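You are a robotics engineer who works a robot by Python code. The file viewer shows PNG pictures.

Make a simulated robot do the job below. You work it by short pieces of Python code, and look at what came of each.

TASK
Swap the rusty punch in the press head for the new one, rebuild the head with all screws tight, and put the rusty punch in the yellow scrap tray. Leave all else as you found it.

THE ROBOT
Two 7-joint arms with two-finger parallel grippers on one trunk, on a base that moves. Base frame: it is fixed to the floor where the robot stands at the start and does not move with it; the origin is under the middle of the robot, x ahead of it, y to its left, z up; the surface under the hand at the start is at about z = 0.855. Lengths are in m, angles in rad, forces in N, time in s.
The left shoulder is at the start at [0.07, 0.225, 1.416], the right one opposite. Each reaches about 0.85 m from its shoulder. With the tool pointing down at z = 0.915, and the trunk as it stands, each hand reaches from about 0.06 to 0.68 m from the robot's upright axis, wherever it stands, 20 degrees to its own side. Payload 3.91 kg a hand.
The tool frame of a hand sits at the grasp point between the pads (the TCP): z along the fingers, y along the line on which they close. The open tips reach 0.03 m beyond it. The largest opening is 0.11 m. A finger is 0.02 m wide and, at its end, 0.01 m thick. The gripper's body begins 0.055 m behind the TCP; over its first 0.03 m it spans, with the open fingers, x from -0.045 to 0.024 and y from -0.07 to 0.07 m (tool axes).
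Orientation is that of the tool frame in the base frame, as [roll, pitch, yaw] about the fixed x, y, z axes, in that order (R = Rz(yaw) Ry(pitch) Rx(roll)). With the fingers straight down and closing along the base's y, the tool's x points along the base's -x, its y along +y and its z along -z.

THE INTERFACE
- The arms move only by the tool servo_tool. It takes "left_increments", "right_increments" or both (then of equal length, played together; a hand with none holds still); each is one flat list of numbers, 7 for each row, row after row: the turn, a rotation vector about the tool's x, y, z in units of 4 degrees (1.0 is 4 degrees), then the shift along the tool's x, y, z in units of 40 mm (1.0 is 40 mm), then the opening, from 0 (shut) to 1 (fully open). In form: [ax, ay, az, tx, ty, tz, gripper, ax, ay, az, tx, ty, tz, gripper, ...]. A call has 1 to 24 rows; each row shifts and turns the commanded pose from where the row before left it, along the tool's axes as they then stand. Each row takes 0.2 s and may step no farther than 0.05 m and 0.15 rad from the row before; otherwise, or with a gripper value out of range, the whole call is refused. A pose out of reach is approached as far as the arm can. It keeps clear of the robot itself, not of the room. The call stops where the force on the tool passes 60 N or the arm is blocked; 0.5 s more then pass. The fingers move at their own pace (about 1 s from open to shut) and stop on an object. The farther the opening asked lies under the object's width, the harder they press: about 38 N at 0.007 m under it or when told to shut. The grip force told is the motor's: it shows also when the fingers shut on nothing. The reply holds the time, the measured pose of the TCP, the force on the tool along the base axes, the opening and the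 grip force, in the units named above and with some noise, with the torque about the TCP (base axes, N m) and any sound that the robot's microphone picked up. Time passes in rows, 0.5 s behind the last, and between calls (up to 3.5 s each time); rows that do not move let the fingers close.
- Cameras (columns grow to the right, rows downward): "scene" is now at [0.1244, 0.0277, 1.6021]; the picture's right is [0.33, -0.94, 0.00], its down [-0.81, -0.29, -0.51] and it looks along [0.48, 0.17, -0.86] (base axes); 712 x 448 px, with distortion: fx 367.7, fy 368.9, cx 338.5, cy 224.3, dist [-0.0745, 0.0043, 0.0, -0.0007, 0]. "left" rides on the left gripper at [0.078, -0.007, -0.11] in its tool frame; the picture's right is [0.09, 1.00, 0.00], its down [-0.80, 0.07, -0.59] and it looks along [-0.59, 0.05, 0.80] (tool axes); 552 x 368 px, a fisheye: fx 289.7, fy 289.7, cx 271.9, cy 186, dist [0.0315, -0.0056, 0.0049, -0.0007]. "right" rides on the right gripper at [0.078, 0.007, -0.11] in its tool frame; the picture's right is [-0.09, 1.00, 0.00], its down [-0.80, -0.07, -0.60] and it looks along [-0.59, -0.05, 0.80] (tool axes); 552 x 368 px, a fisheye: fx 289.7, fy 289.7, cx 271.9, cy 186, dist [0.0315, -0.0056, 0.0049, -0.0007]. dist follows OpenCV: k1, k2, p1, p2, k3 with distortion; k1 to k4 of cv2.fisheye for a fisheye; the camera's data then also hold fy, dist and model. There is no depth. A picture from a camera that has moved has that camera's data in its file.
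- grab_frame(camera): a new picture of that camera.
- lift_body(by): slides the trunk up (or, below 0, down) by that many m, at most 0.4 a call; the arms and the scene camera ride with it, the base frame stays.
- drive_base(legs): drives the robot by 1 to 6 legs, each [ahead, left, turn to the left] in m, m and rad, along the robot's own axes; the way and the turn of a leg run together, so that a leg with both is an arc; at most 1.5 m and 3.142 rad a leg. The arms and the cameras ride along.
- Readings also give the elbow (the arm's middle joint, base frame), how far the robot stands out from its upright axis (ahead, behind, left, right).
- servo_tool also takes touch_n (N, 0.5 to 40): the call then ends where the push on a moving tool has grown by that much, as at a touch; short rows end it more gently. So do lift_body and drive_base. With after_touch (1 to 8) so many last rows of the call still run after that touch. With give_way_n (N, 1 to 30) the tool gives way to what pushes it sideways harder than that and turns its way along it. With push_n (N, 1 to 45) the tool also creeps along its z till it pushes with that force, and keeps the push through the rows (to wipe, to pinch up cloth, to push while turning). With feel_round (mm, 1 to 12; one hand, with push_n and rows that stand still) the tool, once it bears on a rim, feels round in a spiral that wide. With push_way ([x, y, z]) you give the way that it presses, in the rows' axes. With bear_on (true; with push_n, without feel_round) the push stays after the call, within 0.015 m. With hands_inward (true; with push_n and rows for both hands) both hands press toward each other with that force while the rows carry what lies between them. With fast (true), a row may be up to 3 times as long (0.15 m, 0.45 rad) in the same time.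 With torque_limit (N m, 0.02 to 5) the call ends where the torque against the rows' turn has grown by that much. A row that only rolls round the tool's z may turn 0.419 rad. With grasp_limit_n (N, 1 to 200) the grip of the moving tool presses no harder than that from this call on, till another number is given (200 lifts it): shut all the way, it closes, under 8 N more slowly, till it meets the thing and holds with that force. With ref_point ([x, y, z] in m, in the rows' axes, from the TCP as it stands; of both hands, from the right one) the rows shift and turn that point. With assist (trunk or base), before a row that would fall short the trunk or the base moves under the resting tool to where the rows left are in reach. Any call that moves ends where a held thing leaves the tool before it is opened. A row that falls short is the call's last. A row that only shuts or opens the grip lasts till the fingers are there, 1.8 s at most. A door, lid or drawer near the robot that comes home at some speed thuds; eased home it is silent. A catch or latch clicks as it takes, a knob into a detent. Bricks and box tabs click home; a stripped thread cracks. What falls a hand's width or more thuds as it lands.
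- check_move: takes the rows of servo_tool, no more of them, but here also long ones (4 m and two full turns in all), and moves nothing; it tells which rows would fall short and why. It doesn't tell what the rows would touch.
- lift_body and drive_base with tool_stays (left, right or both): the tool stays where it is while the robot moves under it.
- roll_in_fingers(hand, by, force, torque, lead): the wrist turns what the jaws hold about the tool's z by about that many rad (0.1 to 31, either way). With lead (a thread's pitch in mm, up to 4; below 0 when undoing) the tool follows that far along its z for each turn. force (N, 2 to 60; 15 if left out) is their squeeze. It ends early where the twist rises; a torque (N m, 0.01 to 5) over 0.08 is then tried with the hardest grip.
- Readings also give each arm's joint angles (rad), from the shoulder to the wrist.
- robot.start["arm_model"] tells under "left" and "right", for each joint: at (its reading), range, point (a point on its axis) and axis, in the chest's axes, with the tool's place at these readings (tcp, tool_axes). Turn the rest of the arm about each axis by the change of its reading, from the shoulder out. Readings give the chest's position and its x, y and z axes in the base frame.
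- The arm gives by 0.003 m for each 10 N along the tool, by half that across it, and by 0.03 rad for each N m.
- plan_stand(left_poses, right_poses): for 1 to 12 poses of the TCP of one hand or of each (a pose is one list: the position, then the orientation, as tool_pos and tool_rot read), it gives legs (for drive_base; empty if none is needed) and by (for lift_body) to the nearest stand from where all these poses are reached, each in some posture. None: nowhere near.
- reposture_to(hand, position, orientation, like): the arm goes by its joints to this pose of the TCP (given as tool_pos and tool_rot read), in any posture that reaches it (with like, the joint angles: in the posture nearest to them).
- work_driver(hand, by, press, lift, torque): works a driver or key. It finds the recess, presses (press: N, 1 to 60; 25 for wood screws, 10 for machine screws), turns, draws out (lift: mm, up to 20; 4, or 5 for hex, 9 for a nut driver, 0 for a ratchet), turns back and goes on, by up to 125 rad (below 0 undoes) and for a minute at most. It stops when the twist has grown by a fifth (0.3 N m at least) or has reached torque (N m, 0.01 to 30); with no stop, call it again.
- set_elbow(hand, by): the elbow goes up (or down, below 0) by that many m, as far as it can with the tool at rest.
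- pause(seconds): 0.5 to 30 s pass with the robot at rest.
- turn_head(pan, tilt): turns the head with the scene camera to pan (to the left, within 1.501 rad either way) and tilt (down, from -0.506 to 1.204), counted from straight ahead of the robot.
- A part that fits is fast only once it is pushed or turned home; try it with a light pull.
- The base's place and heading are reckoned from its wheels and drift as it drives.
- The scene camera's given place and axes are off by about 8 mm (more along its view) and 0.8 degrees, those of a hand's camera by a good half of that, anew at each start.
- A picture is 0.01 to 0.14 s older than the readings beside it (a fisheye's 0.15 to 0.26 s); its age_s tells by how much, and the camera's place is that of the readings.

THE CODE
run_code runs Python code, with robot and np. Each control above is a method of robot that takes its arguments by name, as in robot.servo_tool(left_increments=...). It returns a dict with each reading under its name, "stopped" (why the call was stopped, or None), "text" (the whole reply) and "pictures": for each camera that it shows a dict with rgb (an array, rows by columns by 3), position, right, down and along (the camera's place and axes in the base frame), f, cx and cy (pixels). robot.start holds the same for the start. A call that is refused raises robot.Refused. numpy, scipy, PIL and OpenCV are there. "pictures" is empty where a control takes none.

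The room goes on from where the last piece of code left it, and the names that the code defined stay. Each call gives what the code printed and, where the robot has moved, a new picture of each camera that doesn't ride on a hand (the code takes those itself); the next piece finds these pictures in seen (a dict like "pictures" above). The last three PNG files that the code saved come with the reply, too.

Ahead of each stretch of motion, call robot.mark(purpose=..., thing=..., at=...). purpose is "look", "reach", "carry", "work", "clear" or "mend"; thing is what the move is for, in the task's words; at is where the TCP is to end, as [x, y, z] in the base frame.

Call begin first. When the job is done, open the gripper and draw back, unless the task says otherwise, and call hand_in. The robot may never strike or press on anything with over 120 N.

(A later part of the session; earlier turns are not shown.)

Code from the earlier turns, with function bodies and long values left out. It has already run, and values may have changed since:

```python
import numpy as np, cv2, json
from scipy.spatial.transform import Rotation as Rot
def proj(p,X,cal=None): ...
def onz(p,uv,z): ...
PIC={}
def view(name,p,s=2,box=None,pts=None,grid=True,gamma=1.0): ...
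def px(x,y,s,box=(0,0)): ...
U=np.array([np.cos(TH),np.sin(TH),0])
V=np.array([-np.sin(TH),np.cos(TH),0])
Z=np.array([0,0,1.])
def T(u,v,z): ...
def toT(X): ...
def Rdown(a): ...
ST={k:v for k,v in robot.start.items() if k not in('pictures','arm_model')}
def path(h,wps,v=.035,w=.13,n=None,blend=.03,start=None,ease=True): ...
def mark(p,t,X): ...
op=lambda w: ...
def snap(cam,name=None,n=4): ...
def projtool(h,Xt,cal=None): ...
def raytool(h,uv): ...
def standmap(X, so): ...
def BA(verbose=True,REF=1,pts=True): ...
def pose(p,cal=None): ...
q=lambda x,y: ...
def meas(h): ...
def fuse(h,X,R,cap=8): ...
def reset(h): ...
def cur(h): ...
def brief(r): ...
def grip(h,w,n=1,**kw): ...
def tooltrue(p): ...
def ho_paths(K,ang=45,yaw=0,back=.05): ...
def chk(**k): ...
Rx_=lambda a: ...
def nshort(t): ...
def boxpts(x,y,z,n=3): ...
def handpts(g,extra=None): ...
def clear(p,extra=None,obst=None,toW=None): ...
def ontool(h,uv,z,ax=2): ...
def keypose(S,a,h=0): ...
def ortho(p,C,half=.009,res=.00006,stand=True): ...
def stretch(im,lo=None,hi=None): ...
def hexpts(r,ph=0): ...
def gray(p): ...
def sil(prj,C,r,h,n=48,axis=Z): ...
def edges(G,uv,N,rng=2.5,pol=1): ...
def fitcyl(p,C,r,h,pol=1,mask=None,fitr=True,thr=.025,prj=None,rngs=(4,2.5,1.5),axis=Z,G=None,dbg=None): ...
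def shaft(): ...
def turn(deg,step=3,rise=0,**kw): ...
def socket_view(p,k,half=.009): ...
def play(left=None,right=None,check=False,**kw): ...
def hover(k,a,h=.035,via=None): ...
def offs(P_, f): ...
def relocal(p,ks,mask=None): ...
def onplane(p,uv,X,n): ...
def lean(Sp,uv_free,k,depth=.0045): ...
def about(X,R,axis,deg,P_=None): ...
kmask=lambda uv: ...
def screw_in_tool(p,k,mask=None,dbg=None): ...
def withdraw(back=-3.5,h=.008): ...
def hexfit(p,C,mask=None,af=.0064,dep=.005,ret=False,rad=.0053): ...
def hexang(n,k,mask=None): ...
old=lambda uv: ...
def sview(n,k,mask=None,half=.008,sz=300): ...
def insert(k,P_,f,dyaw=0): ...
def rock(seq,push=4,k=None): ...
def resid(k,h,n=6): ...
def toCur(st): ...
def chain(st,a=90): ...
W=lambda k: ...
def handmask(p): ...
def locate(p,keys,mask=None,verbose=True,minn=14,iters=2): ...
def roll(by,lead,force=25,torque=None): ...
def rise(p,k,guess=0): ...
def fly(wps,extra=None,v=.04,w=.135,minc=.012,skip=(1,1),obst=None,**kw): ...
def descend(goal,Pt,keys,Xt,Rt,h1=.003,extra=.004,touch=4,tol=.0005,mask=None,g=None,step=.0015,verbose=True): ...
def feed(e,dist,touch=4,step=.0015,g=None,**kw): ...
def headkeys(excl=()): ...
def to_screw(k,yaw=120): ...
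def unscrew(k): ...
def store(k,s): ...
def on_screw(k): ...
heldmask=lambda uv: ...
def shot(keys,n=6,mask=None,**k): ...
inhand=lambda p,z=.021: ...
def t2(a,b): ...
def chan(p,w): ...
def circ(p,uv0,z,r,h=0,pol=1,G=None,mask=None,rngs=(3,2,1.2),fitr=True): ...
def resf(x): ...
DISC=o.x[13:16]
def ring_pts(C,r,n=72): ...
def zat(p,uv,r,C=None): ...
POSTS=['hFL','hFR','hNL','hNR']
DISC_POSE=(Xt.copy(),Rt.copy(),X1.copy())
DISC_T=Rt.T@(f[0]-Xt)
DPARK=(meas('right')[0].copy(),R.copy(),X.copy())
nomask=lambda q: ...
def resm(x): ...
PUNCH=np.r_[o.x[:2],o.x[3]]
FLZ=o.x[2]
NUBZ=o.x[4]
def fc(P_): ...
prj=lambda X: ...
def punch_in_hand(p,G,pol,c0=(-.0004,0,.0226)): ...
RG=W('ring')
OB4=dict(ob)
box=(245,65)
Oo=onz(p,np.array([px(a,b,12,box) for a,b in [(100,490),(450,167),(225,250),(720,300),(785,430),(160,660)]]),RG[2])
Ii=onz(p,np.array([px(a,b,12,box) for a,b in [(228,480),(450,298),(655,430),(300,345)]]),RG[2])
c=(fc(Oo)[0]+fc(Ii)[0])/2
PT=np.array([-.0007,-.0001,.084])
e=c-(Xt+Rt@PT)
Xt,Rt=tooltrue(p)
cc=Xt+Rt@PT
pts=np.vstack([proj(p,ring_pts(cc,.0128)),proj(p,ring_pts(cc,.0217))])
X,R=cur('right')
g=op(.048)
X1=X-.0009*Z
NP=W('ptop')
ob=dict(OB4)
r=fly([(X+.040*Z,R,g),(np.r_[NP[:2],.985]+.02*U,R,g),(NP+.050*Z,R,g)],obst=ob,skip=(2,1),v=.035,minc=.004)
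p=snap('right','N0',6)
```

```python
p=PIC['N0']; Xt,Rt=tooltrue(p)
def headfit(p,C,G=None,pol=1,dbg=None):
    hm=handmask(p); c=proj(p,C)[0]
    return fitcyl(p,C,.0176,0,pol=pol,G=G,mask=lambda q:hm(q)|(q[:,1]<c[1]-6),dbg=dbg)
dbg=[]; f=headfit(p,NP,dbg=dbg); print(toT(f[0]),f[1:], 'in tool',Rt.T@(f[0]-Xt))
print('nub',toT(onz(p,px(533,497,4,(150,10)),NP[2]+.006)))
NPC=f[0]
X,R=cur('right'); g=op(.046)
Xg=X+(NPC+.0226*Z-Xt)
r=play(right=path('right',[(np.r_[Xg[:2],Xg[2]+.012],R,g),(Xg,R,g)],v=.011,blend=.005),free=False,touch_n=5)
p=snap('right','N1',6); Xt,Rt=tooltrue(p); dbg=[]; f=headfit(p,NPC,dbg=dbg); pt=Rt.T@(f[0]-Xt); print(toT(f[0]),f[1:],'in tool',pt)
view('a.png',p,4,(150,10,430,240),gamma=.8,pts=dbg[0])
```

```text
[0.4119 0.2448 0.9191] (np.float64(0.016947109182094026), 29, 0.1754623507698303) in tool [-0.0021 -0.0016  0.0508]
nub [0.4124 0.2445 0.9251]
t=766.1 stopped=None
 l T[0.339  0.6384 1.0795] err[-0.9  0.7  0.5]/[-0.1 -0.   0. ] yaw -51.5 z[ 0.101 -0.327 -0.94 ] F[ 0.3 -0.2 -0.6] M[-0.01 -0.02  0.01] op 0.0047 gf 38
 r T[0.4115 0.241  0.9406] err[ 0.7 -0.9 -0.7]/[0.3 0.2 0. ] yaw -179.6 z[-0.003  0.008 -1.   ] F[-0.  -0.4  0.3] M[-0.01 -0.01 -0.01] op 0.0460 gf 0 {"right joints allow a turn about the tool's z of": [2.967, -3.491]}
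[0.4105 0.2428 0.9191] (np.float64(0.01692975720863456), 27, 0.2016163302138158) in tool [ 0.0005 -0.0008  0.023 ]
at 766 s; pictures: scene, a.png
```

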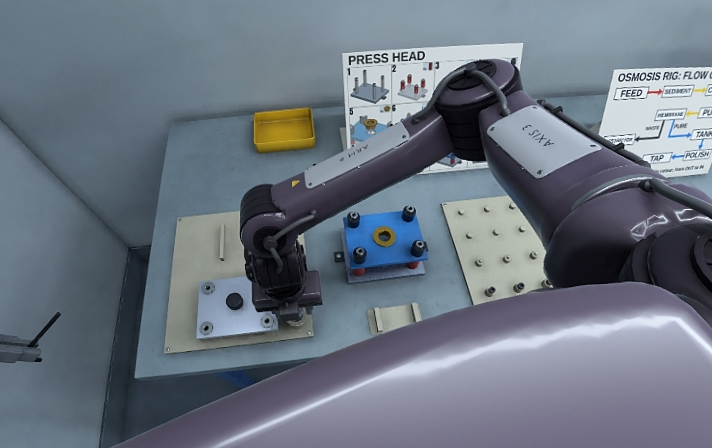

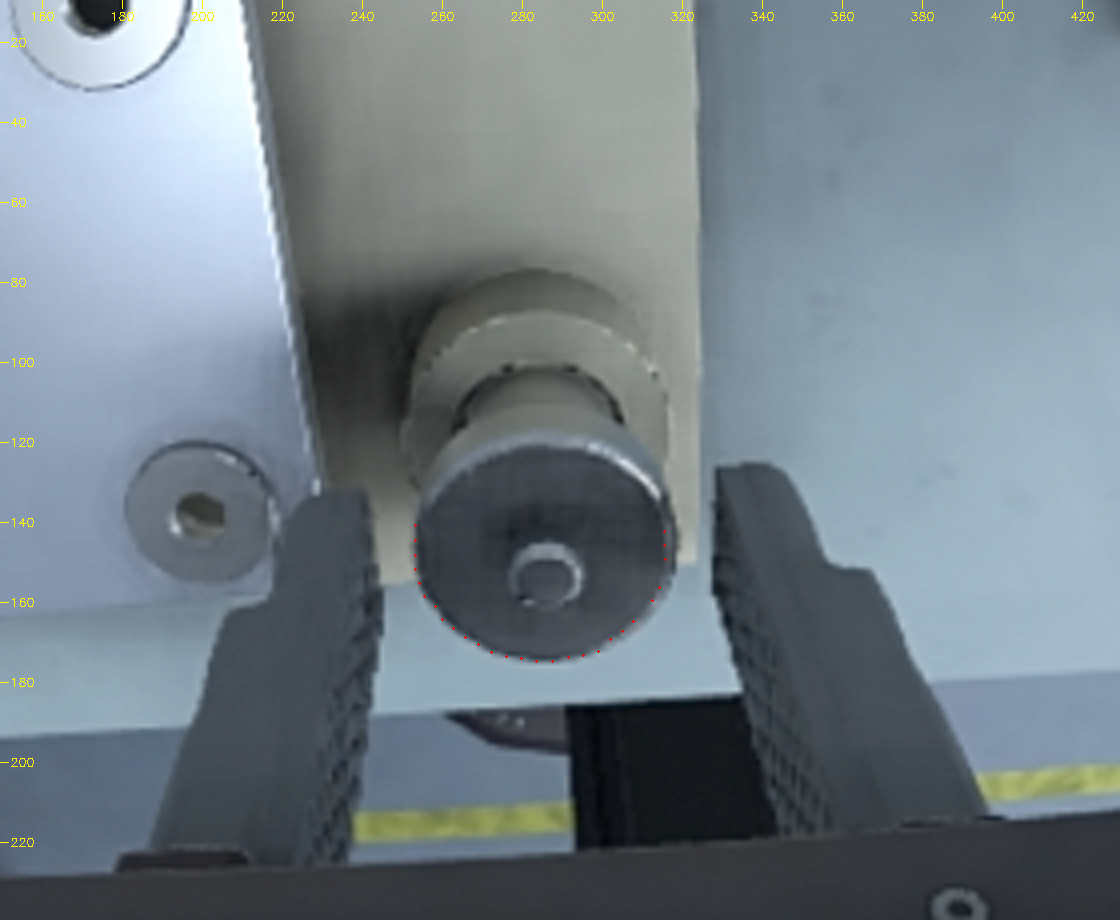

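```python
X,R=cur('right'); X1=X+.0003*V
r=play(right=[(X1,R,op(.039)),(X1,R,0),(X1,R,0),(X1,R,0),(X1,R,0)],free=False,grasp_limit_n=30)
p=snap('right','N2',4); view('a.png',p,4,(150,10,430,240),gamma=.8)
if abs(ST['right_opening']-.0354)<.002:
    BU=np.r_[PUNCH[:2],FLZ]; mark('carry','new punch',PUNCH+.0226*Z)
    r=play(right=path('right',[(X1+.032*Z,R,0)],v=.007),free=False,touch_n=9,quiet=True); print(brief(r))
    if not r['stopped']:
        X,R=cur('right'); ob={k:v for k,v in OB4.items() if k not in('newp','blue')}
        ex=np.vstack([boxpts((-.018,.018),(-.018,.018),(.016,.033)),boxpts((-.012,.012),(-.012,.012),(.033,.086))])
        r=fly([(np.r_[X[:2],1.04]+.01*U-.01*V,R,0),(T(.48,.165,1.066),R,0),(np.r_[BU[:2],1.06]+.006*V,R,0),(BU+(.084+.011)*Z,R,0)],extra=ex,obst=ob,v=.035,minc=.012)
        print(brief(r))
        p,Xt,Rt=shot(POSTS,mask=nomask); PIC['N3']=p
        pts=np.vstack([proj(p,ring_pts(BU,.0123)),proj(p,ring_pts(BU,.0236)),prj(ring_pts(np.array([-.0007,-.0003,.083]),.0115))])
        view('b.png',p,10,(245,65,330,185),gamma=.7,pts=pts)
```

```text
t=767.8 stopped=None
 l T[0.339  0.6382 1.0794] err[-0.9  0.6  0.4]/[-0.1 -0.   0. ] yaw -51.5 z[ 0.101 -0.327 -0.94 ] F[-0.2  0.1  0. ] M[-0.02  0.03 -0.01] op 0.0047 gf 38
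 r T[0.4096 0.2426 0.9408] err[-1.3  0.3 -0.5]/[ 0.1  0.  -0. ] yaw -179.7 z[-0.001  0.003 -1.   ] F[ 1.  -1.1  2.2] M[-0.02 -0.06  0.03] op 0.0354 gf 30 {'left_mean force': [0.12, 0.16, 0.1], 'right_mean force': [1.11, -0.67, 1.98], "right joints allow a turn about the tool's z of": [2.967, -3.491]}
t=769.8 stopped=None
 l T[0.3391 0.6385 1.0794] err[-0.8  0.9  0.4]/[-0.1 -0.   0. ] yaw -51.5 z[ 0.101 -0.327 -0.94 ] F[ 0.3  0.4 -0.4] M[-0.01 -0.02  0.01] op 0.0047 gf 38
 r T[0.4098 0.2433 0.9736] err[-1.   1.1  0.3]/[0.1 0.2 0.1] yaw -179.5 z[-0.003  0.003 -1.   ] F[ 0.2  0.3 -2.7] M[-0.02  0.01 -0.01] op 0.0354 gf 30
t=772.8 stopped=None
 l T[0.3409 0.6369 1.0793] err[ 1.  -0.7  0.3]/[-0.1 -0.   0. ] yaw -51.5 z[ 0.101 -0.327 -0.94 ] F[ 0.3 -0.1  0.1] M[ 0.03  0.01 -0.01] op 0.0047 gf 38
 r T[0.5427 0.0406 1.0199] err[-0.5 -1.  -0.4]/[-0.  -0.1  0.1] yaw -179.5 z[ 0.003  0.002 -1.   ] F[-0.  -0.6 -3. ] M[-0.02 -0.02  0.01] op 0.0354 gf 29
 locate [('hFL', [-0.0, -0.1]), ('hFR', [0.1, 0.0])] TCP [0.5434 0.0405 1.0196] vs cmd [ 0.2 -1.1 -0.6] vs read [ 0.7 -0.1 -0.3]
at 773 s; pictures: scene, a.png, b.png
```

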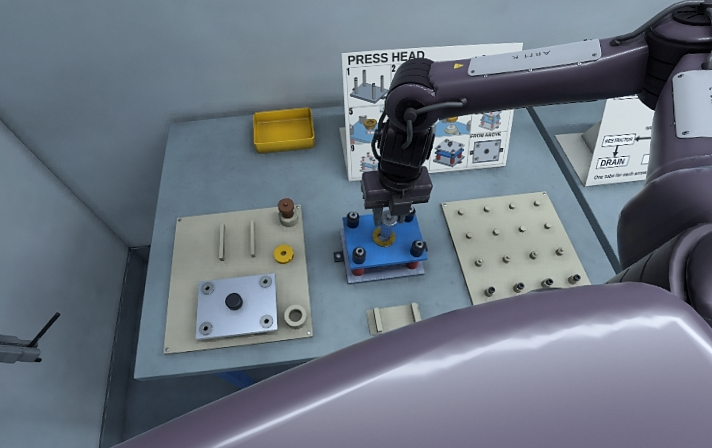

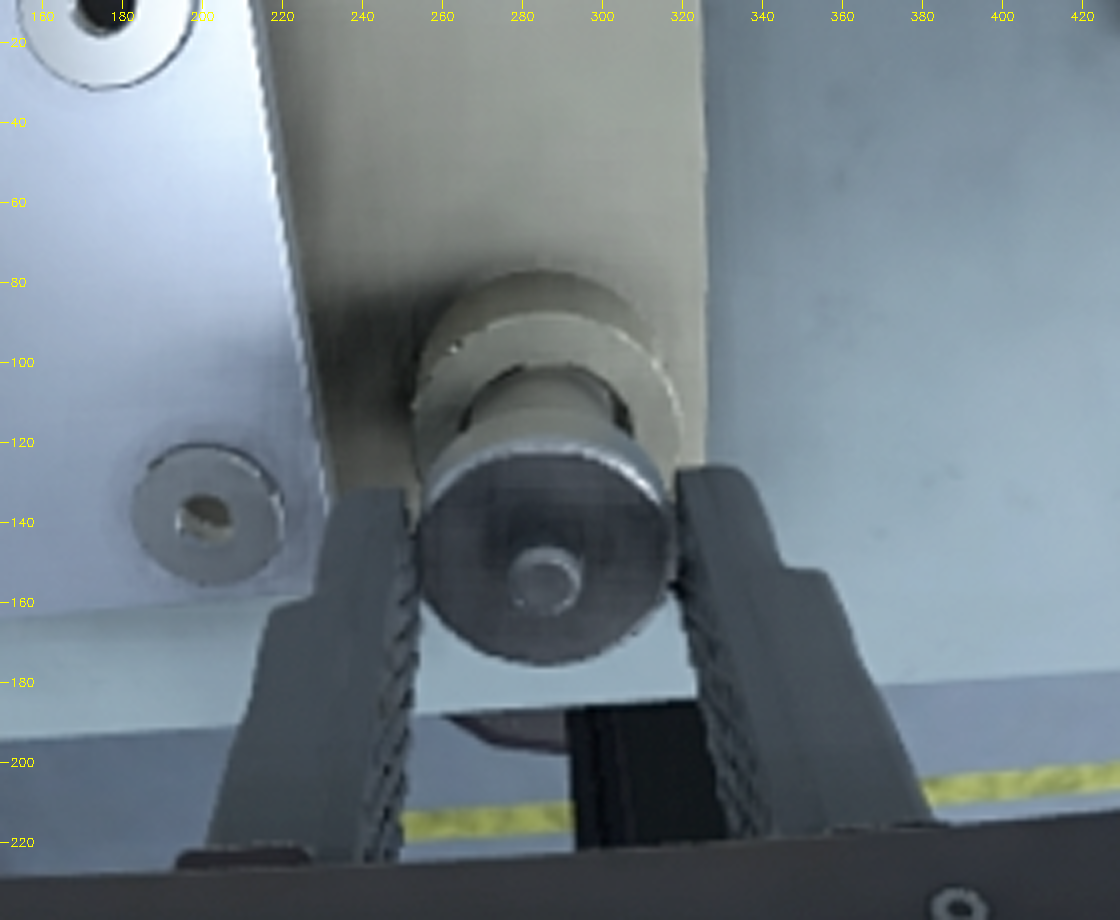

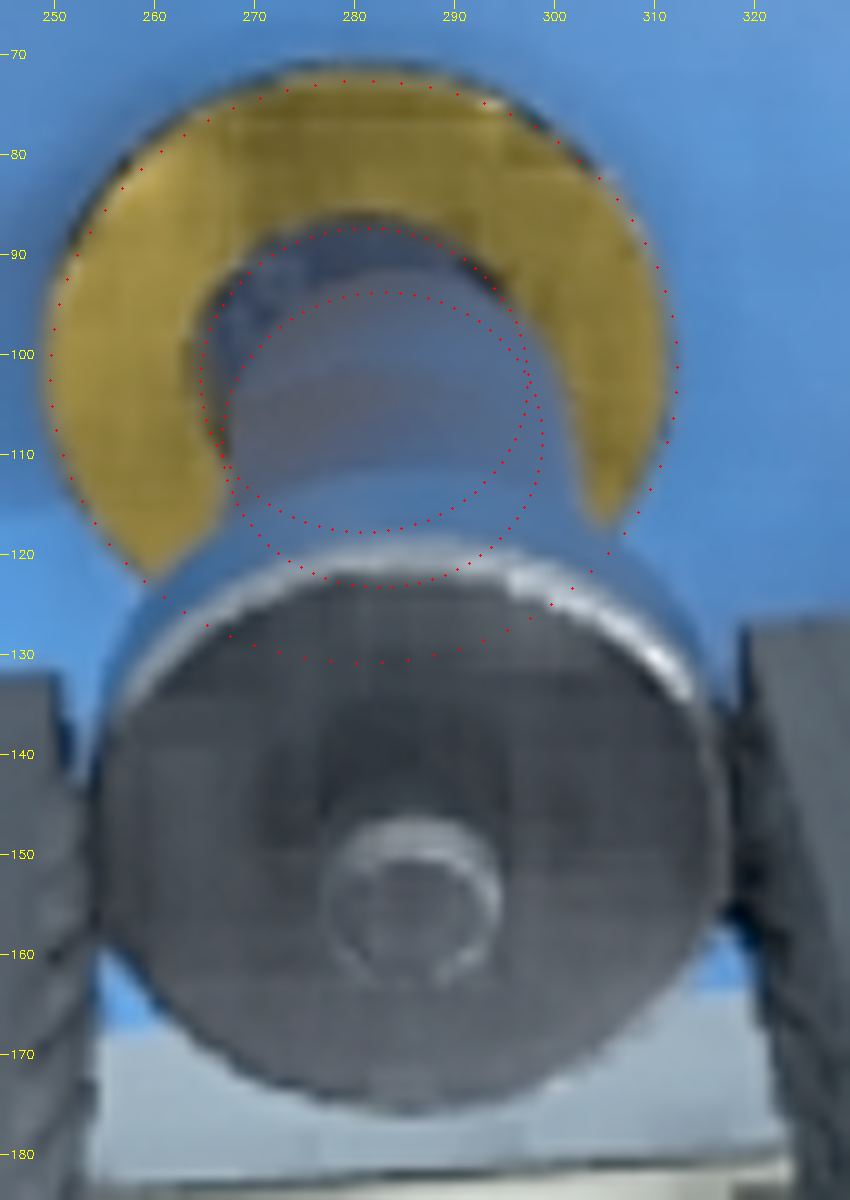

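```python
p=PIC['N3']; G=chan(p,[-.7,-.3,1]); hm=handmask(p); Xt,Rt=tooltrue(p)
# shank sides against the brass
ys=np.arange(104,116.1,1); L=[];Rr=[]
for y in ys:
    E,st=edges(G,np.array([[267.5,y]]),np.array([[-1.,0]]),3,-1); L.append(E[0])
    E,st=edges(G,np.array([[301.5,y]]),np.array([[1.,0]]),3,-1); Rr.append(E[0])
L=np.array(L);Rr=np.array(Rr); print(np.c_[L,Rr[:,0]].round(1))
p3=PIC['P3']; G3=chan(p3,[-.7,-.3,1]); L3=[];R3=[]
for y in ys:
    E,st=edges(G3,np.array([[266.5,y]]),np.array([[-1.,0]]),3,-1); L3.append(E[0])
    E,st=edges(G3,np.array([[299.5,y]]),np.array([[1.,0]]),3,-1); R3.append(E[0])
print(np.c_[np.array(L3),np.array(R3)[:,0]].round(1))
def flange(p,C=None):
    C=BU if C is None else C; c=proj(p,C)[0]; hm=handmask(p)
    return fitcyl(p,C,.0236,0,pol=1,G=chan(p,[-.7,-.3,1]),mask=lambda q:hm(q)|(q[:,1]>c[1]+10))
for k in ('D9','P0','P1','P2','P3','N3'):
    f=flange(PIC[k]); print(k,toT(f[0]),np.round(f[1:],4))
view('a.png',p,14,(255,75,315,130),gamma=.8)
```

```text
[[264.5 104.  301.2]
 [264.6 105.  301.5]
 [265.2 106.  301.5]
 [266.  107.  301.6]
 [266.2 108.  301.9]
 [266.6 109.  301.9]
 [266.8 110.  302.2]
 [267.  111.  302.5]
 [266.9 112.  302.8]
 [267.  113.  302.8]
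 [266.8 114.  302.9]
 [266.5 115.  303. ]
 [266.4 116.  303.1]]
[[265.8 104.  299.1]
 [266.1 105.  299.4]
 [266.2 106.  299.8]
 [265.9 107.  300.1]
 [266.1 108.  300.4]
 [266.2 109.  300.5]
 [266.2 110.  300.5]
 [266.  111.  300.6]
 [265.9 112.  300.8]
 [266.  113.  301.2]
 [265.9 114.  301.6]
 [265.8 115.  301.8]
 [265.6 116.  301.8]]
D9 [0.5442 0.0423 0.9254] [ 0.0236 29.      0.1131]
P0 [0.5444 0.0425 0.9254] [ 0.0235 21.      0.1056]
P1 [0.5445 0.0423 0.9254] [ 0.0235 17.      0.1259]
P2 [0.5448 0.0422 0.9254] [ 0.0236 24.      0.1008]
P3 [0.5444 0.0425 0.9254] [ 0.0236 30.      0.1173]
N3 [0.5444 0.0425 0.9254] [ 0.0236 30.      0.1177]
at 773 s; pictures: a.png
```

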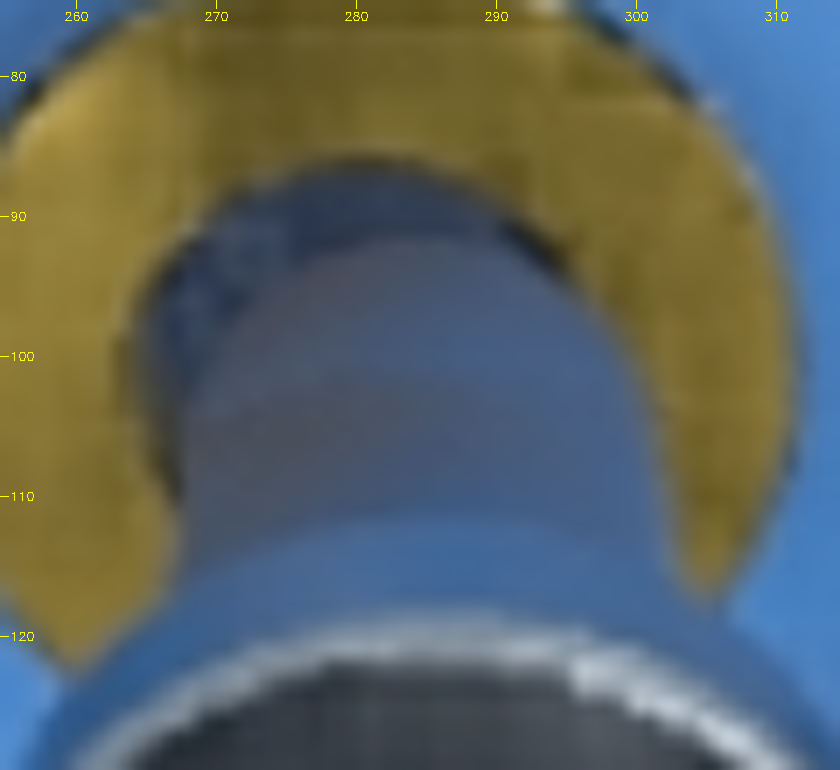

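```python
BU=T(.5439,.0424,FLZ); PT=np.array([.0007,.0007,.084])
X,R=cur('right'); Xt,Rt=tooltrue(PIC['N3'])
ax=Rt@(PT-np.array([-.0001,-.0003,.0226])); ax/=np.linalg.norm(ax); print('axis',toT(ax))
rv=np.cross(ax,-Z)*.85; dR=Rot.from_rotvec(rv).as_matrix(); R1=dR@R
tip=Xt+Rt@PT; e=BU+.0025*Z-tip; print('to go',toT(e)*1e3)
X1=X+R@PT+e-R1@PT
r=play(right=path('right',[(np.r_[X1[:2],X1[2]+.004],R1,0),(X1,R1,0)],v=.005,blend=.002),free=False,quiet=True)
p,Xt,Rt=shot(POSTS,mask=nomask); PIC['N4']=p; e=BU-(Xt+Rt@PT); print('left',toT(e)*1e3); print(brief(r))
view('a.png',p,14,(255,75,315,130),gamma=.8,pts=np.vstack([proj(p,ring_pts(BU,.0125)),prj(ring_pts(PT,.0118))]))
```

```text
axis [ 0.0157 -0.0143 -0.9998]
to go [-0.4547  2.4015 -7.7542]
 locate [('hFL', [-0.0, 0.1]), ('hFR', [-0.0, -0.0])] TCP [0.5448 0.0427 1.0117] vs cmd [ 0.9 -0.3 -0.8] vs read [0.5 0.4 0.4]
left [-0.4724 -0.8882 -2.3026]
t=773.8 stopped=None
 l T[0.341  0.637  1.0792] err[ 1.1 -0.7  0.2]/[-0.1 -0.   0. ] yaw -51.5 z[ 0.101 -0.327 -0.94 ] F[-0.2 -0.8  0.6] M[-0.04 -0.02 -0.06] op 0.0047 gf 38
 r T[0.5443 0.0423 1.0113] err[ 0.4 -0.8 -1.2]/[0.2 0.  0.1] yaw -179.4 z[-0.013  0.017 -1.   ] F[-0.4 -0.2 -2.6] M[-0.    0.02 -0.01] op 0.0354 gf 30
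at 774 s; pictures: scene, a.png
```

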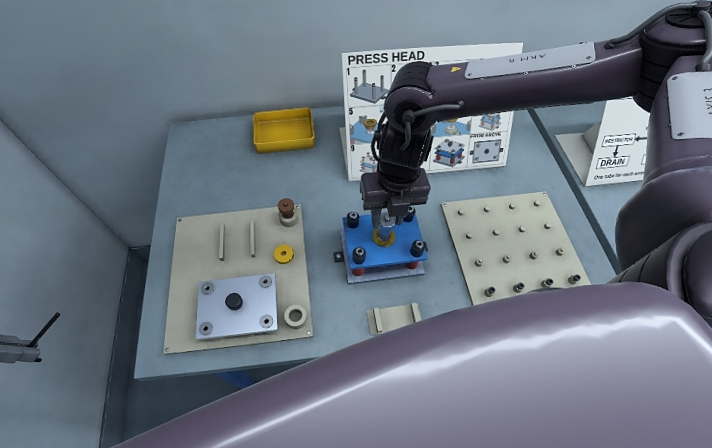

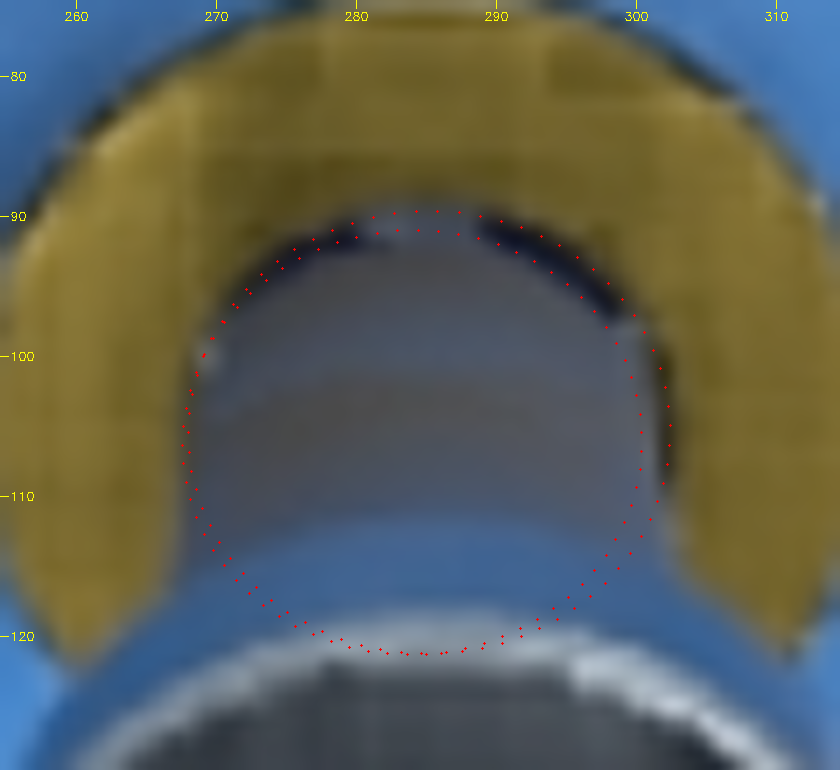

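```python
X,R=cur('right'); X1=X-.0007*V-.0002*U
ds=[.0003,.0015,.003,.0045,.006,.008,.011,.015,.02,.025,.03,.035,.04,.045,.049,.052,.054,.0555,.057,.0585,.06]
r=play(right=[(X1-d*Z,R,0) for d in ds],touch_n=6,free=False)
p,Xt,Rt=shot(POSTS,mask=nomask); PIC['N5']=p
view('a.png',p,4,(150,10,430,240),gamma=.7)
```

```text
t=778.4 stopped=stopped in row 20 (right hand): the force on the tool changed by as much as was asked; the commanded pose now lies on the row's line, as far along as the tool got
 l T[0.341  0.6371 1.079 ] err[ 1.1 -0.5 -0. ]/[-0.1 -0.   0. ] yaw -51.5 z[ 0.101 -0.327 -0.94 ] F[-0.3 -0.2 -0.7] M[ 0.04 -0.   -0.01] op 0.0047 gf 38
 r T[0.5443 0.0418 0.9567] err[ 0.7 -0.5  4.2]/[0.1 0.  0.1] yaw -179.4 z[-0.013  0.015 -1.   ] F[-1.8 -0.2 -1.6] M[-0.02  0.04 -0.01] op 0.0354 gf 29 {"right joints allow a turn about the tool's z of": [3.665, -2.618], 'stopped in row 20 (right hand)': "the force on the tool changed by as much as was asked; the commanded pose now lies on the row's line, as far along as the tool got"}
 locate [('hFL', [0.0, 0.4]), ('hFR', [0.0, -0.4])] TCP [0.5442 0.0424 0.9575] vs cmd [0.5 0.1 0.8] vs read [-0.1  0.6  0.8]
at 778 s; pictures: scene, a.png
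```

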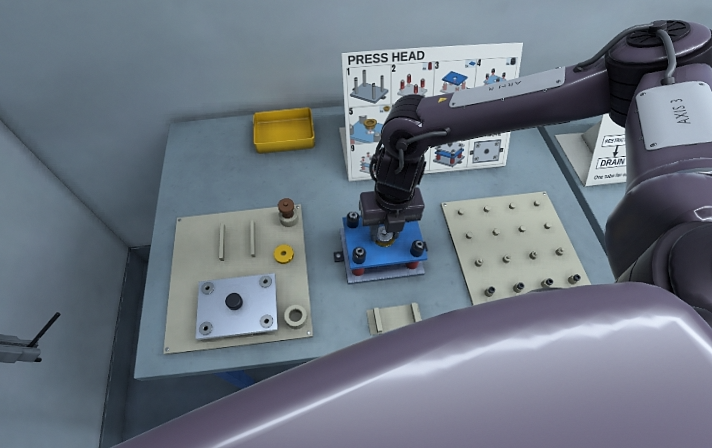

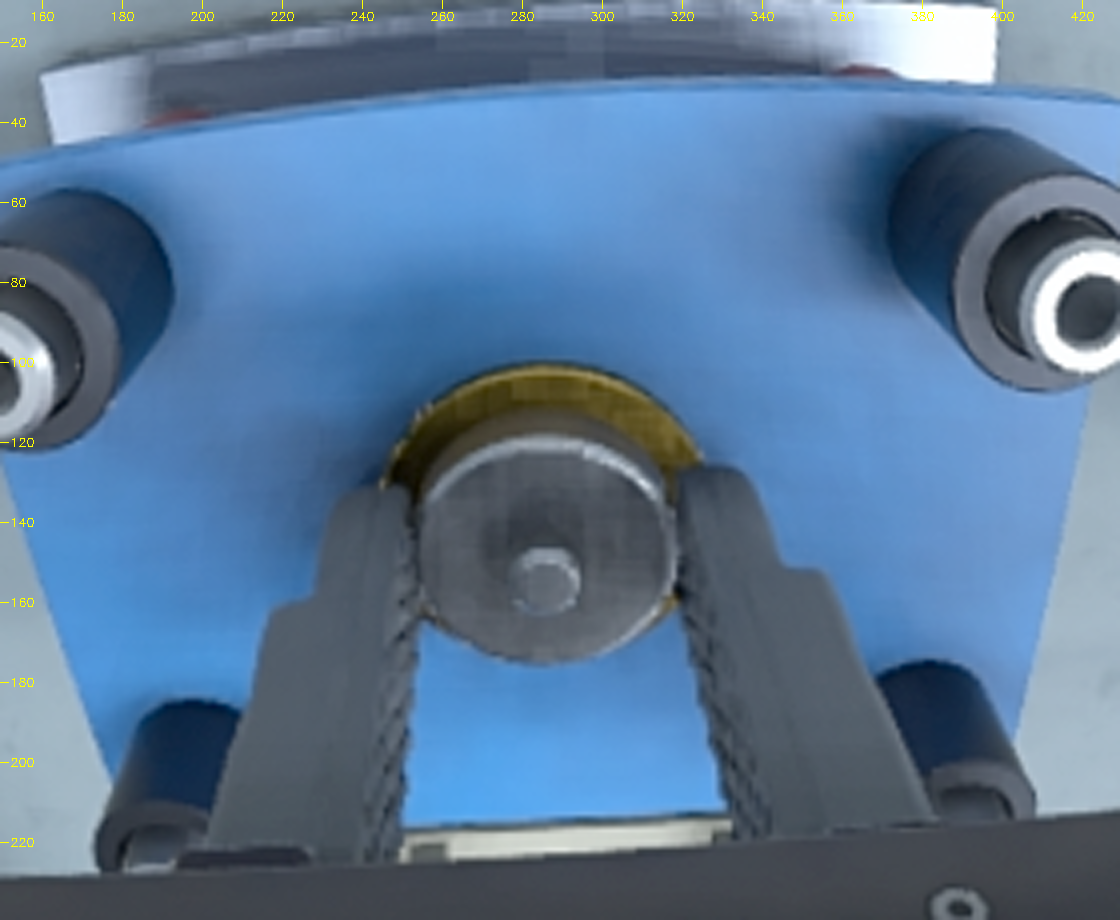

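```python
X,R=cur('right'); mark('clear','new punch',X+.04*Z); g=op(.048); R180=Rdown(180.4)
X1=X-.0005*Z
r=play(right=[(X1,R,op(.039)),(X1,R,g),(X1+.001*Z,R,g)]+path('right',[(X+.045*Z,R180,op(.052))],v=.02,start=(X1+.001*Z,R))[0:0]+[(X+d*Z,R180,op(.052)) for d in(.008,.02,.035,.045)],free=False,quiet=True)
p,Xt,Rt=shot(POSTS,mask=nomask); PIC['N6']=p
view('a.png',p,4,(150,10,430,240),gamma=.7,pts=np.vstack([proj(p,ring_pts(PUNCH,.0176)),proj(p,ring_pts(PUNCH+.006*Z,.004,24))]))
g=op(.055); XD=DPARK[2]; mark('reach','yellow disc',XD)
ob=dict(OB4); ob['rusty']=((.632,.67),(.224,.262),(.85,.926)); ob.pop('newp'); ob['nring']=((.39,.434),(.22,.265),(.85,.883)); ob.pop('table'); OB5=dict(ob)
r=fly([(np.r_[(XD*.75+X*.25)[:2],1.003],R180,g),(XD+.075*Z,R180,g),(XD+.022*Z,R180,g)],obst=ob,v=.035,minc=.008)
print(brief(r))
p=snap('right','E0',6); Xt,Rt=tooltrue(p)
def discfit(p,C): 
    hm=handmask(p); c=proj(p,C)[0]
    return fitcyl(p,C,.0217,0,pol=1,G=chan(p,[-.7,-.3,1]),mask=lambda q:hm(q)|(q[:,1]<c[1]-3),rngs=(5,3,1.5))
DC=np.r_[XD[:2],XD[2]-.0218]
f=discfit(p,DC); print(toT(f[0]),f[1:],'in tool',Rt.T@(f[0]-Xt)); DC=f[0]
view('b.png',p,4,(150,10,430,240),gamma=.8,pts=proj(p,ring_pts(DC,.0217)))
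```

```text
locate [('hFL', [-0.0, -0.0]), ('hFR', [0.0, -0.0])] TCP [0.5445 0.0435 1.0024] vs cmd [0.9 1.2 0.7] vs read [ 0.4 -0.4  0.3]
t=783.7 stopped=None
 l T[0.339  0.6379 1.0787] err[-0.9  0.3 -0.3]/[-0.1 -0.   0. ] yaw -51.5 z[ 0.101 -0.327 -0.94 ] F[0.1 0.1 0. ] M[-0.01  0.01  0.01] op 0.0047 gf 38
 r T[0.556  0.2592 0.9135] err[-0.7  0.5  0.6]/[-0.  -0.1 -0. ] yaw -179.6 z[ 0.003 -0.001 -1.   ] F[-0.2 -0.2 -0.1] M[0.05 0.01 0.05] op 0.0556 gf 0
[0.5594 0.2591 0.8688] (np.float64(0.02151113777454265), 24, 0.08804127829177132) in tool [ 0.0025 -0.      0.0445]
at 784 s; pictures: scene, a.png, b.png
```

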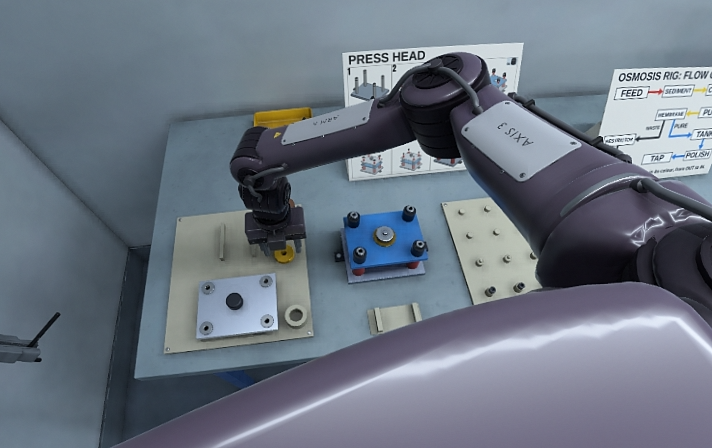

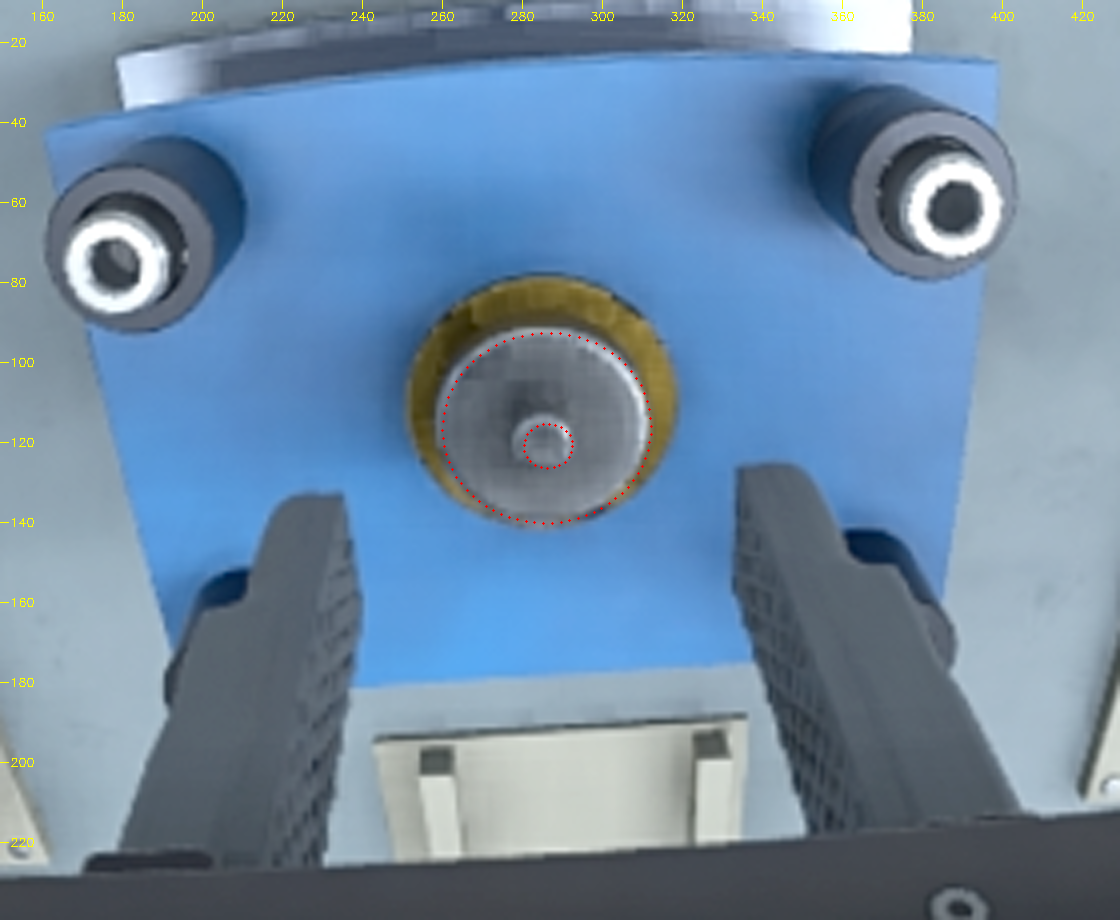

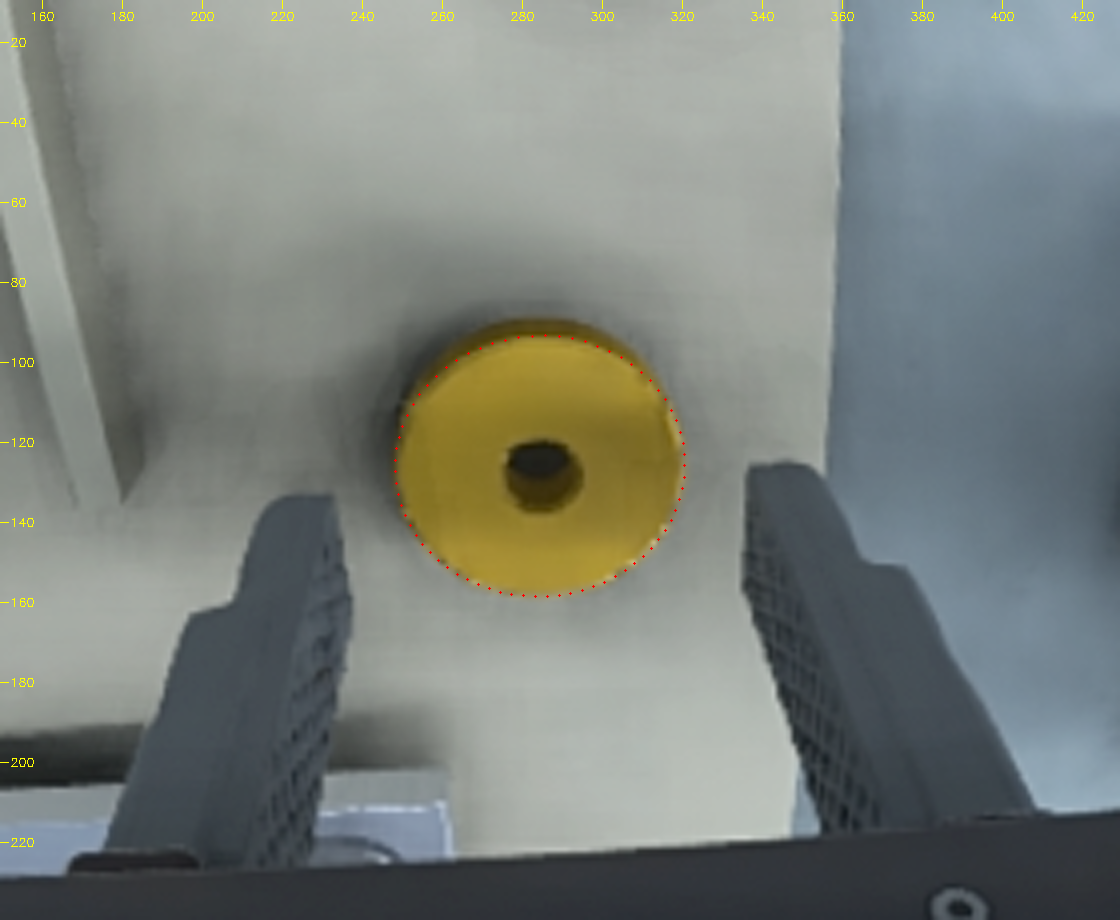

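```python
p6=PIC['N6']; c=proj(p6,PUNCH)[0]
f=fitcyl(p6,PUNCH,.0176,0,pol=-1,G=chan(p6,[-.7,-.3,1]),mask=lambda q:(q[:,1]<c[1]-5)|(q[:,1]>c[1]+18)); print('new head',toT(f[0]),f[1:])
NUB=onz(p6,px(543,444,4,(150,10)),NUBZ); print('nub',toT(NUB))
X,R=cur('right'); g=op(.053)
Xg=np.r_[(X+.0016*U)[:2],XD[2]+.0002]
r=play(right=path('right',[(np.r_[Xg[:2],Xg[2]+.012],R,g),(Xg,R,g)],v=.009,blend=.005),free=False,touch_n=5,quiet=True); print(brief(r))
p=snap('right','E1',6); Xt,Rt=tooltrue(p); f=discfit(p,DC); pt=Rt.T@(f[0]-Xt); print('in tool',pt,f[1:])
view('a.png',p,4,(150,10,430,240),gamma=.8)
if np.linalg.norm(pt[:2])<.0025:
    X,R=cur('right')
    r=play(right=[(X,R,op(.047)),(X,R,0),(X,R,0),(X,R,0),(X,R,0)],free=False,grasp_limit_n=22,quiet=True); print(brief(r))
    if abs(ST['right_opening']-.043)<.002:
        mark('carry','yellow disc',DISC+.0218*Z)
        ex=boxpts((-.022,.022),(-.022,.022),(.021,.033))
        r=fly([(X+.075*Z,R,0),(T(.553,.17,1.008),R,0),(np.r_[NUB[:2],1.005]+.008*V,R,0),(NUB+(.032+.008)*Z,R,0)],extra=ex,obst=ob,v=.035,minc=.008)
        print(brief(r))
        p,Xt,Rt=shot(POSTS,mask=nomask); PIC['E2']=p
        view('b.png',p,4,(150,10,430,240),gamma=.7)
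```

```text
new head [0.5448 0.0427 0.9343] (np.float64(0.018353559498411574), 17, 0.13304340844695195)
nub [0.5439 0.0428 0.9404]
t=785.2 stopped=None
 l T[0.3391 0.6378 1.0787] err[-0.8  0.1 -0.3]/[-0.1 -0.   0. ] yaw -51.5 z[ 0.101 -0.327 -0.94 ] F[-0.9  0.1 -0.5] M[ 0.    0.03 -0.01] op 0.0047 gf 38
 r T[0.5598 0.2589 0.8913] err[1.5 0.2 0.5]/[ 0.3  0.1 -0. ] yaw -179.6 z[-0.001  0.005 -1.   ] F[-0.7 -1.2  0.5] M[-0.01  0.    0.05] op 0.0531 gf 0
in tool [ 0.0017 -0.0009  0.0214] (np.float64(0.021258237734249896), 25, 0.1114096237499905)
t=786.6 stopped=None
 l T[0.3391 0.638  1.0786] err[-0.8  0.4 -0.4]/[-0.1 -0.   0. ] yaw -51.5 z[ 0.101 -0.327 -0.94 ] F[-0.3  0.  -0.6] M[ 0.    0.01 -0.01] op 0.0047 gf 38
 r T[0.559  0.2599 0.8913] err[0.7 1.2 0.5]/[ 0.2  0.2 -0. ] yaw -179.6 z[-0.003  0.004 -1.   ] F[0.8 1.3 2.4] M[ 0.03 -0.   -0.02] op 0.0428 gf 22
t=789.5 stopped=None
 l T[0.3391 0.6375 1.0788] err[-0.8 -0.2 -0.2]/[-0.1 -0.   0. ] yaw -51.5 z[ 0.101 -0.327 -0.94 ] F[-0.2  0.6 -0.2] M[ 0.01  0.02 -0.02] op 0.0047 gf 38
 r T[0.5439 0.0433 0.9811] err[0.  0.3 0.5]/[ 0.2  0.1 -0. ] yaw -179.6 z[-0.001  0.004 -1.   ] F[ 0.1  0.4 -0.6] M[0.   0.   0.02] op 0.0428 gf 22
 locate [('hFL', [-0.1, -0.1]), ('hFR', [0.0, 0.1])] TCP [0.5459 0.0434 0.9814] vs cmd [2.1 0.5 0.8] vs read [2.  0.1 0.3]
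at 789 s; pictures: scene, a.png, b.png
```

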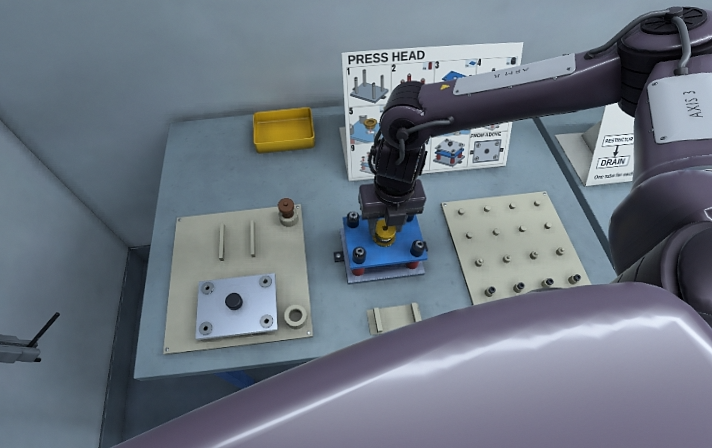

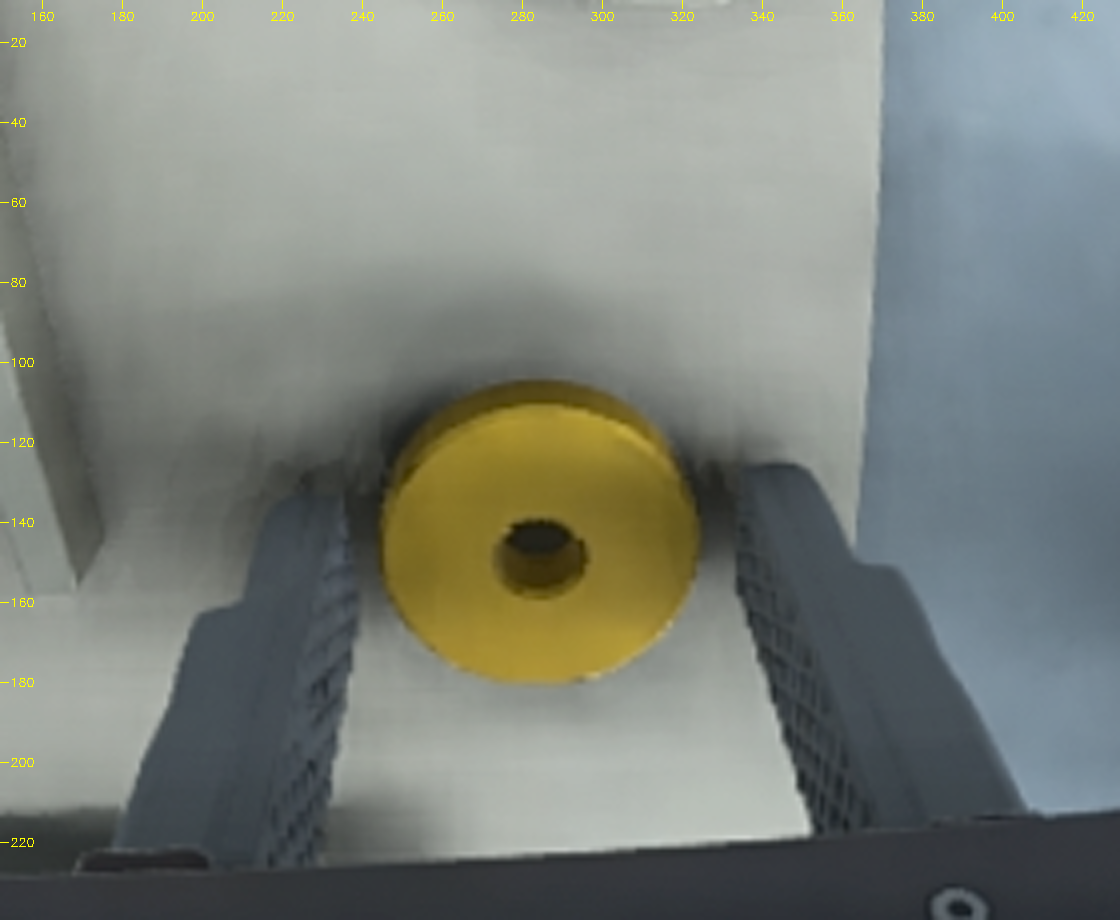

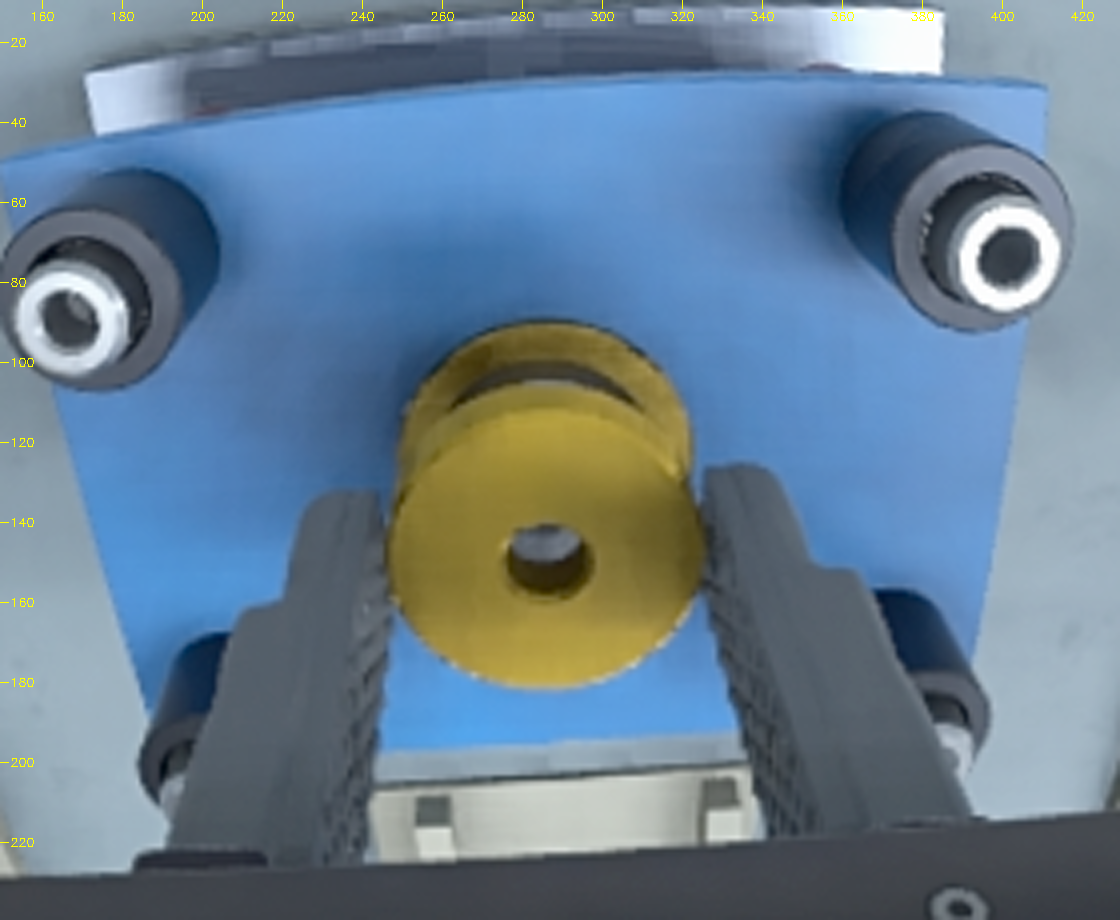

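```python
NUB=T(.5440,.0427,NUBZ); Pt=np.array([.0006,.0001,.0318])
p,Xt,Rt,e=descend(NUB,Pt,POSTS,Xt,Rt,h1=.002,mask=nomask)
r=feed(e*.8,-e[2]+.0095,touch=4,step=.0015)
p,Xt,Rt=shot(POSTS,mask=nomask); PIC['E3']=p; print('disc top',toT(Xt+Rt@DISC_T),'was',toT(DISC_POSE[0]+DISC_POSE[1]@DISC_T))
view('b.png',p,4,(150,10,430,240),gamma=.7)
```

```text
locate [('hFL', [-0.1, 0.0]), ('hFR', [0.0, 0.0])] TCP [0.5428 0.0423 0.976 ] vs cmd [1.4 0.  2.5] vs read [0.2 0.3 1.2]
 left to go [ 0.5  0.4 -3.7] F [2.6, 1.0, 3.1]
 feed stopped in row 4 ( F [-0.1 -0.5  0.3] went 0.0000
 locate [('hFL', [0.0, 0.1]), ('hFR', [-0.0, -0.1])] TCP [0.5439 0.0427 0.9731] vs cmd [ 2.4  0.3 -0.3] vs read [1.8 1.3 0. ]
disc top [0.5445 0.0427 0.9513] was [0.5435 0.042  0.9461]
at 791 s; pictures: scene, b.png
```

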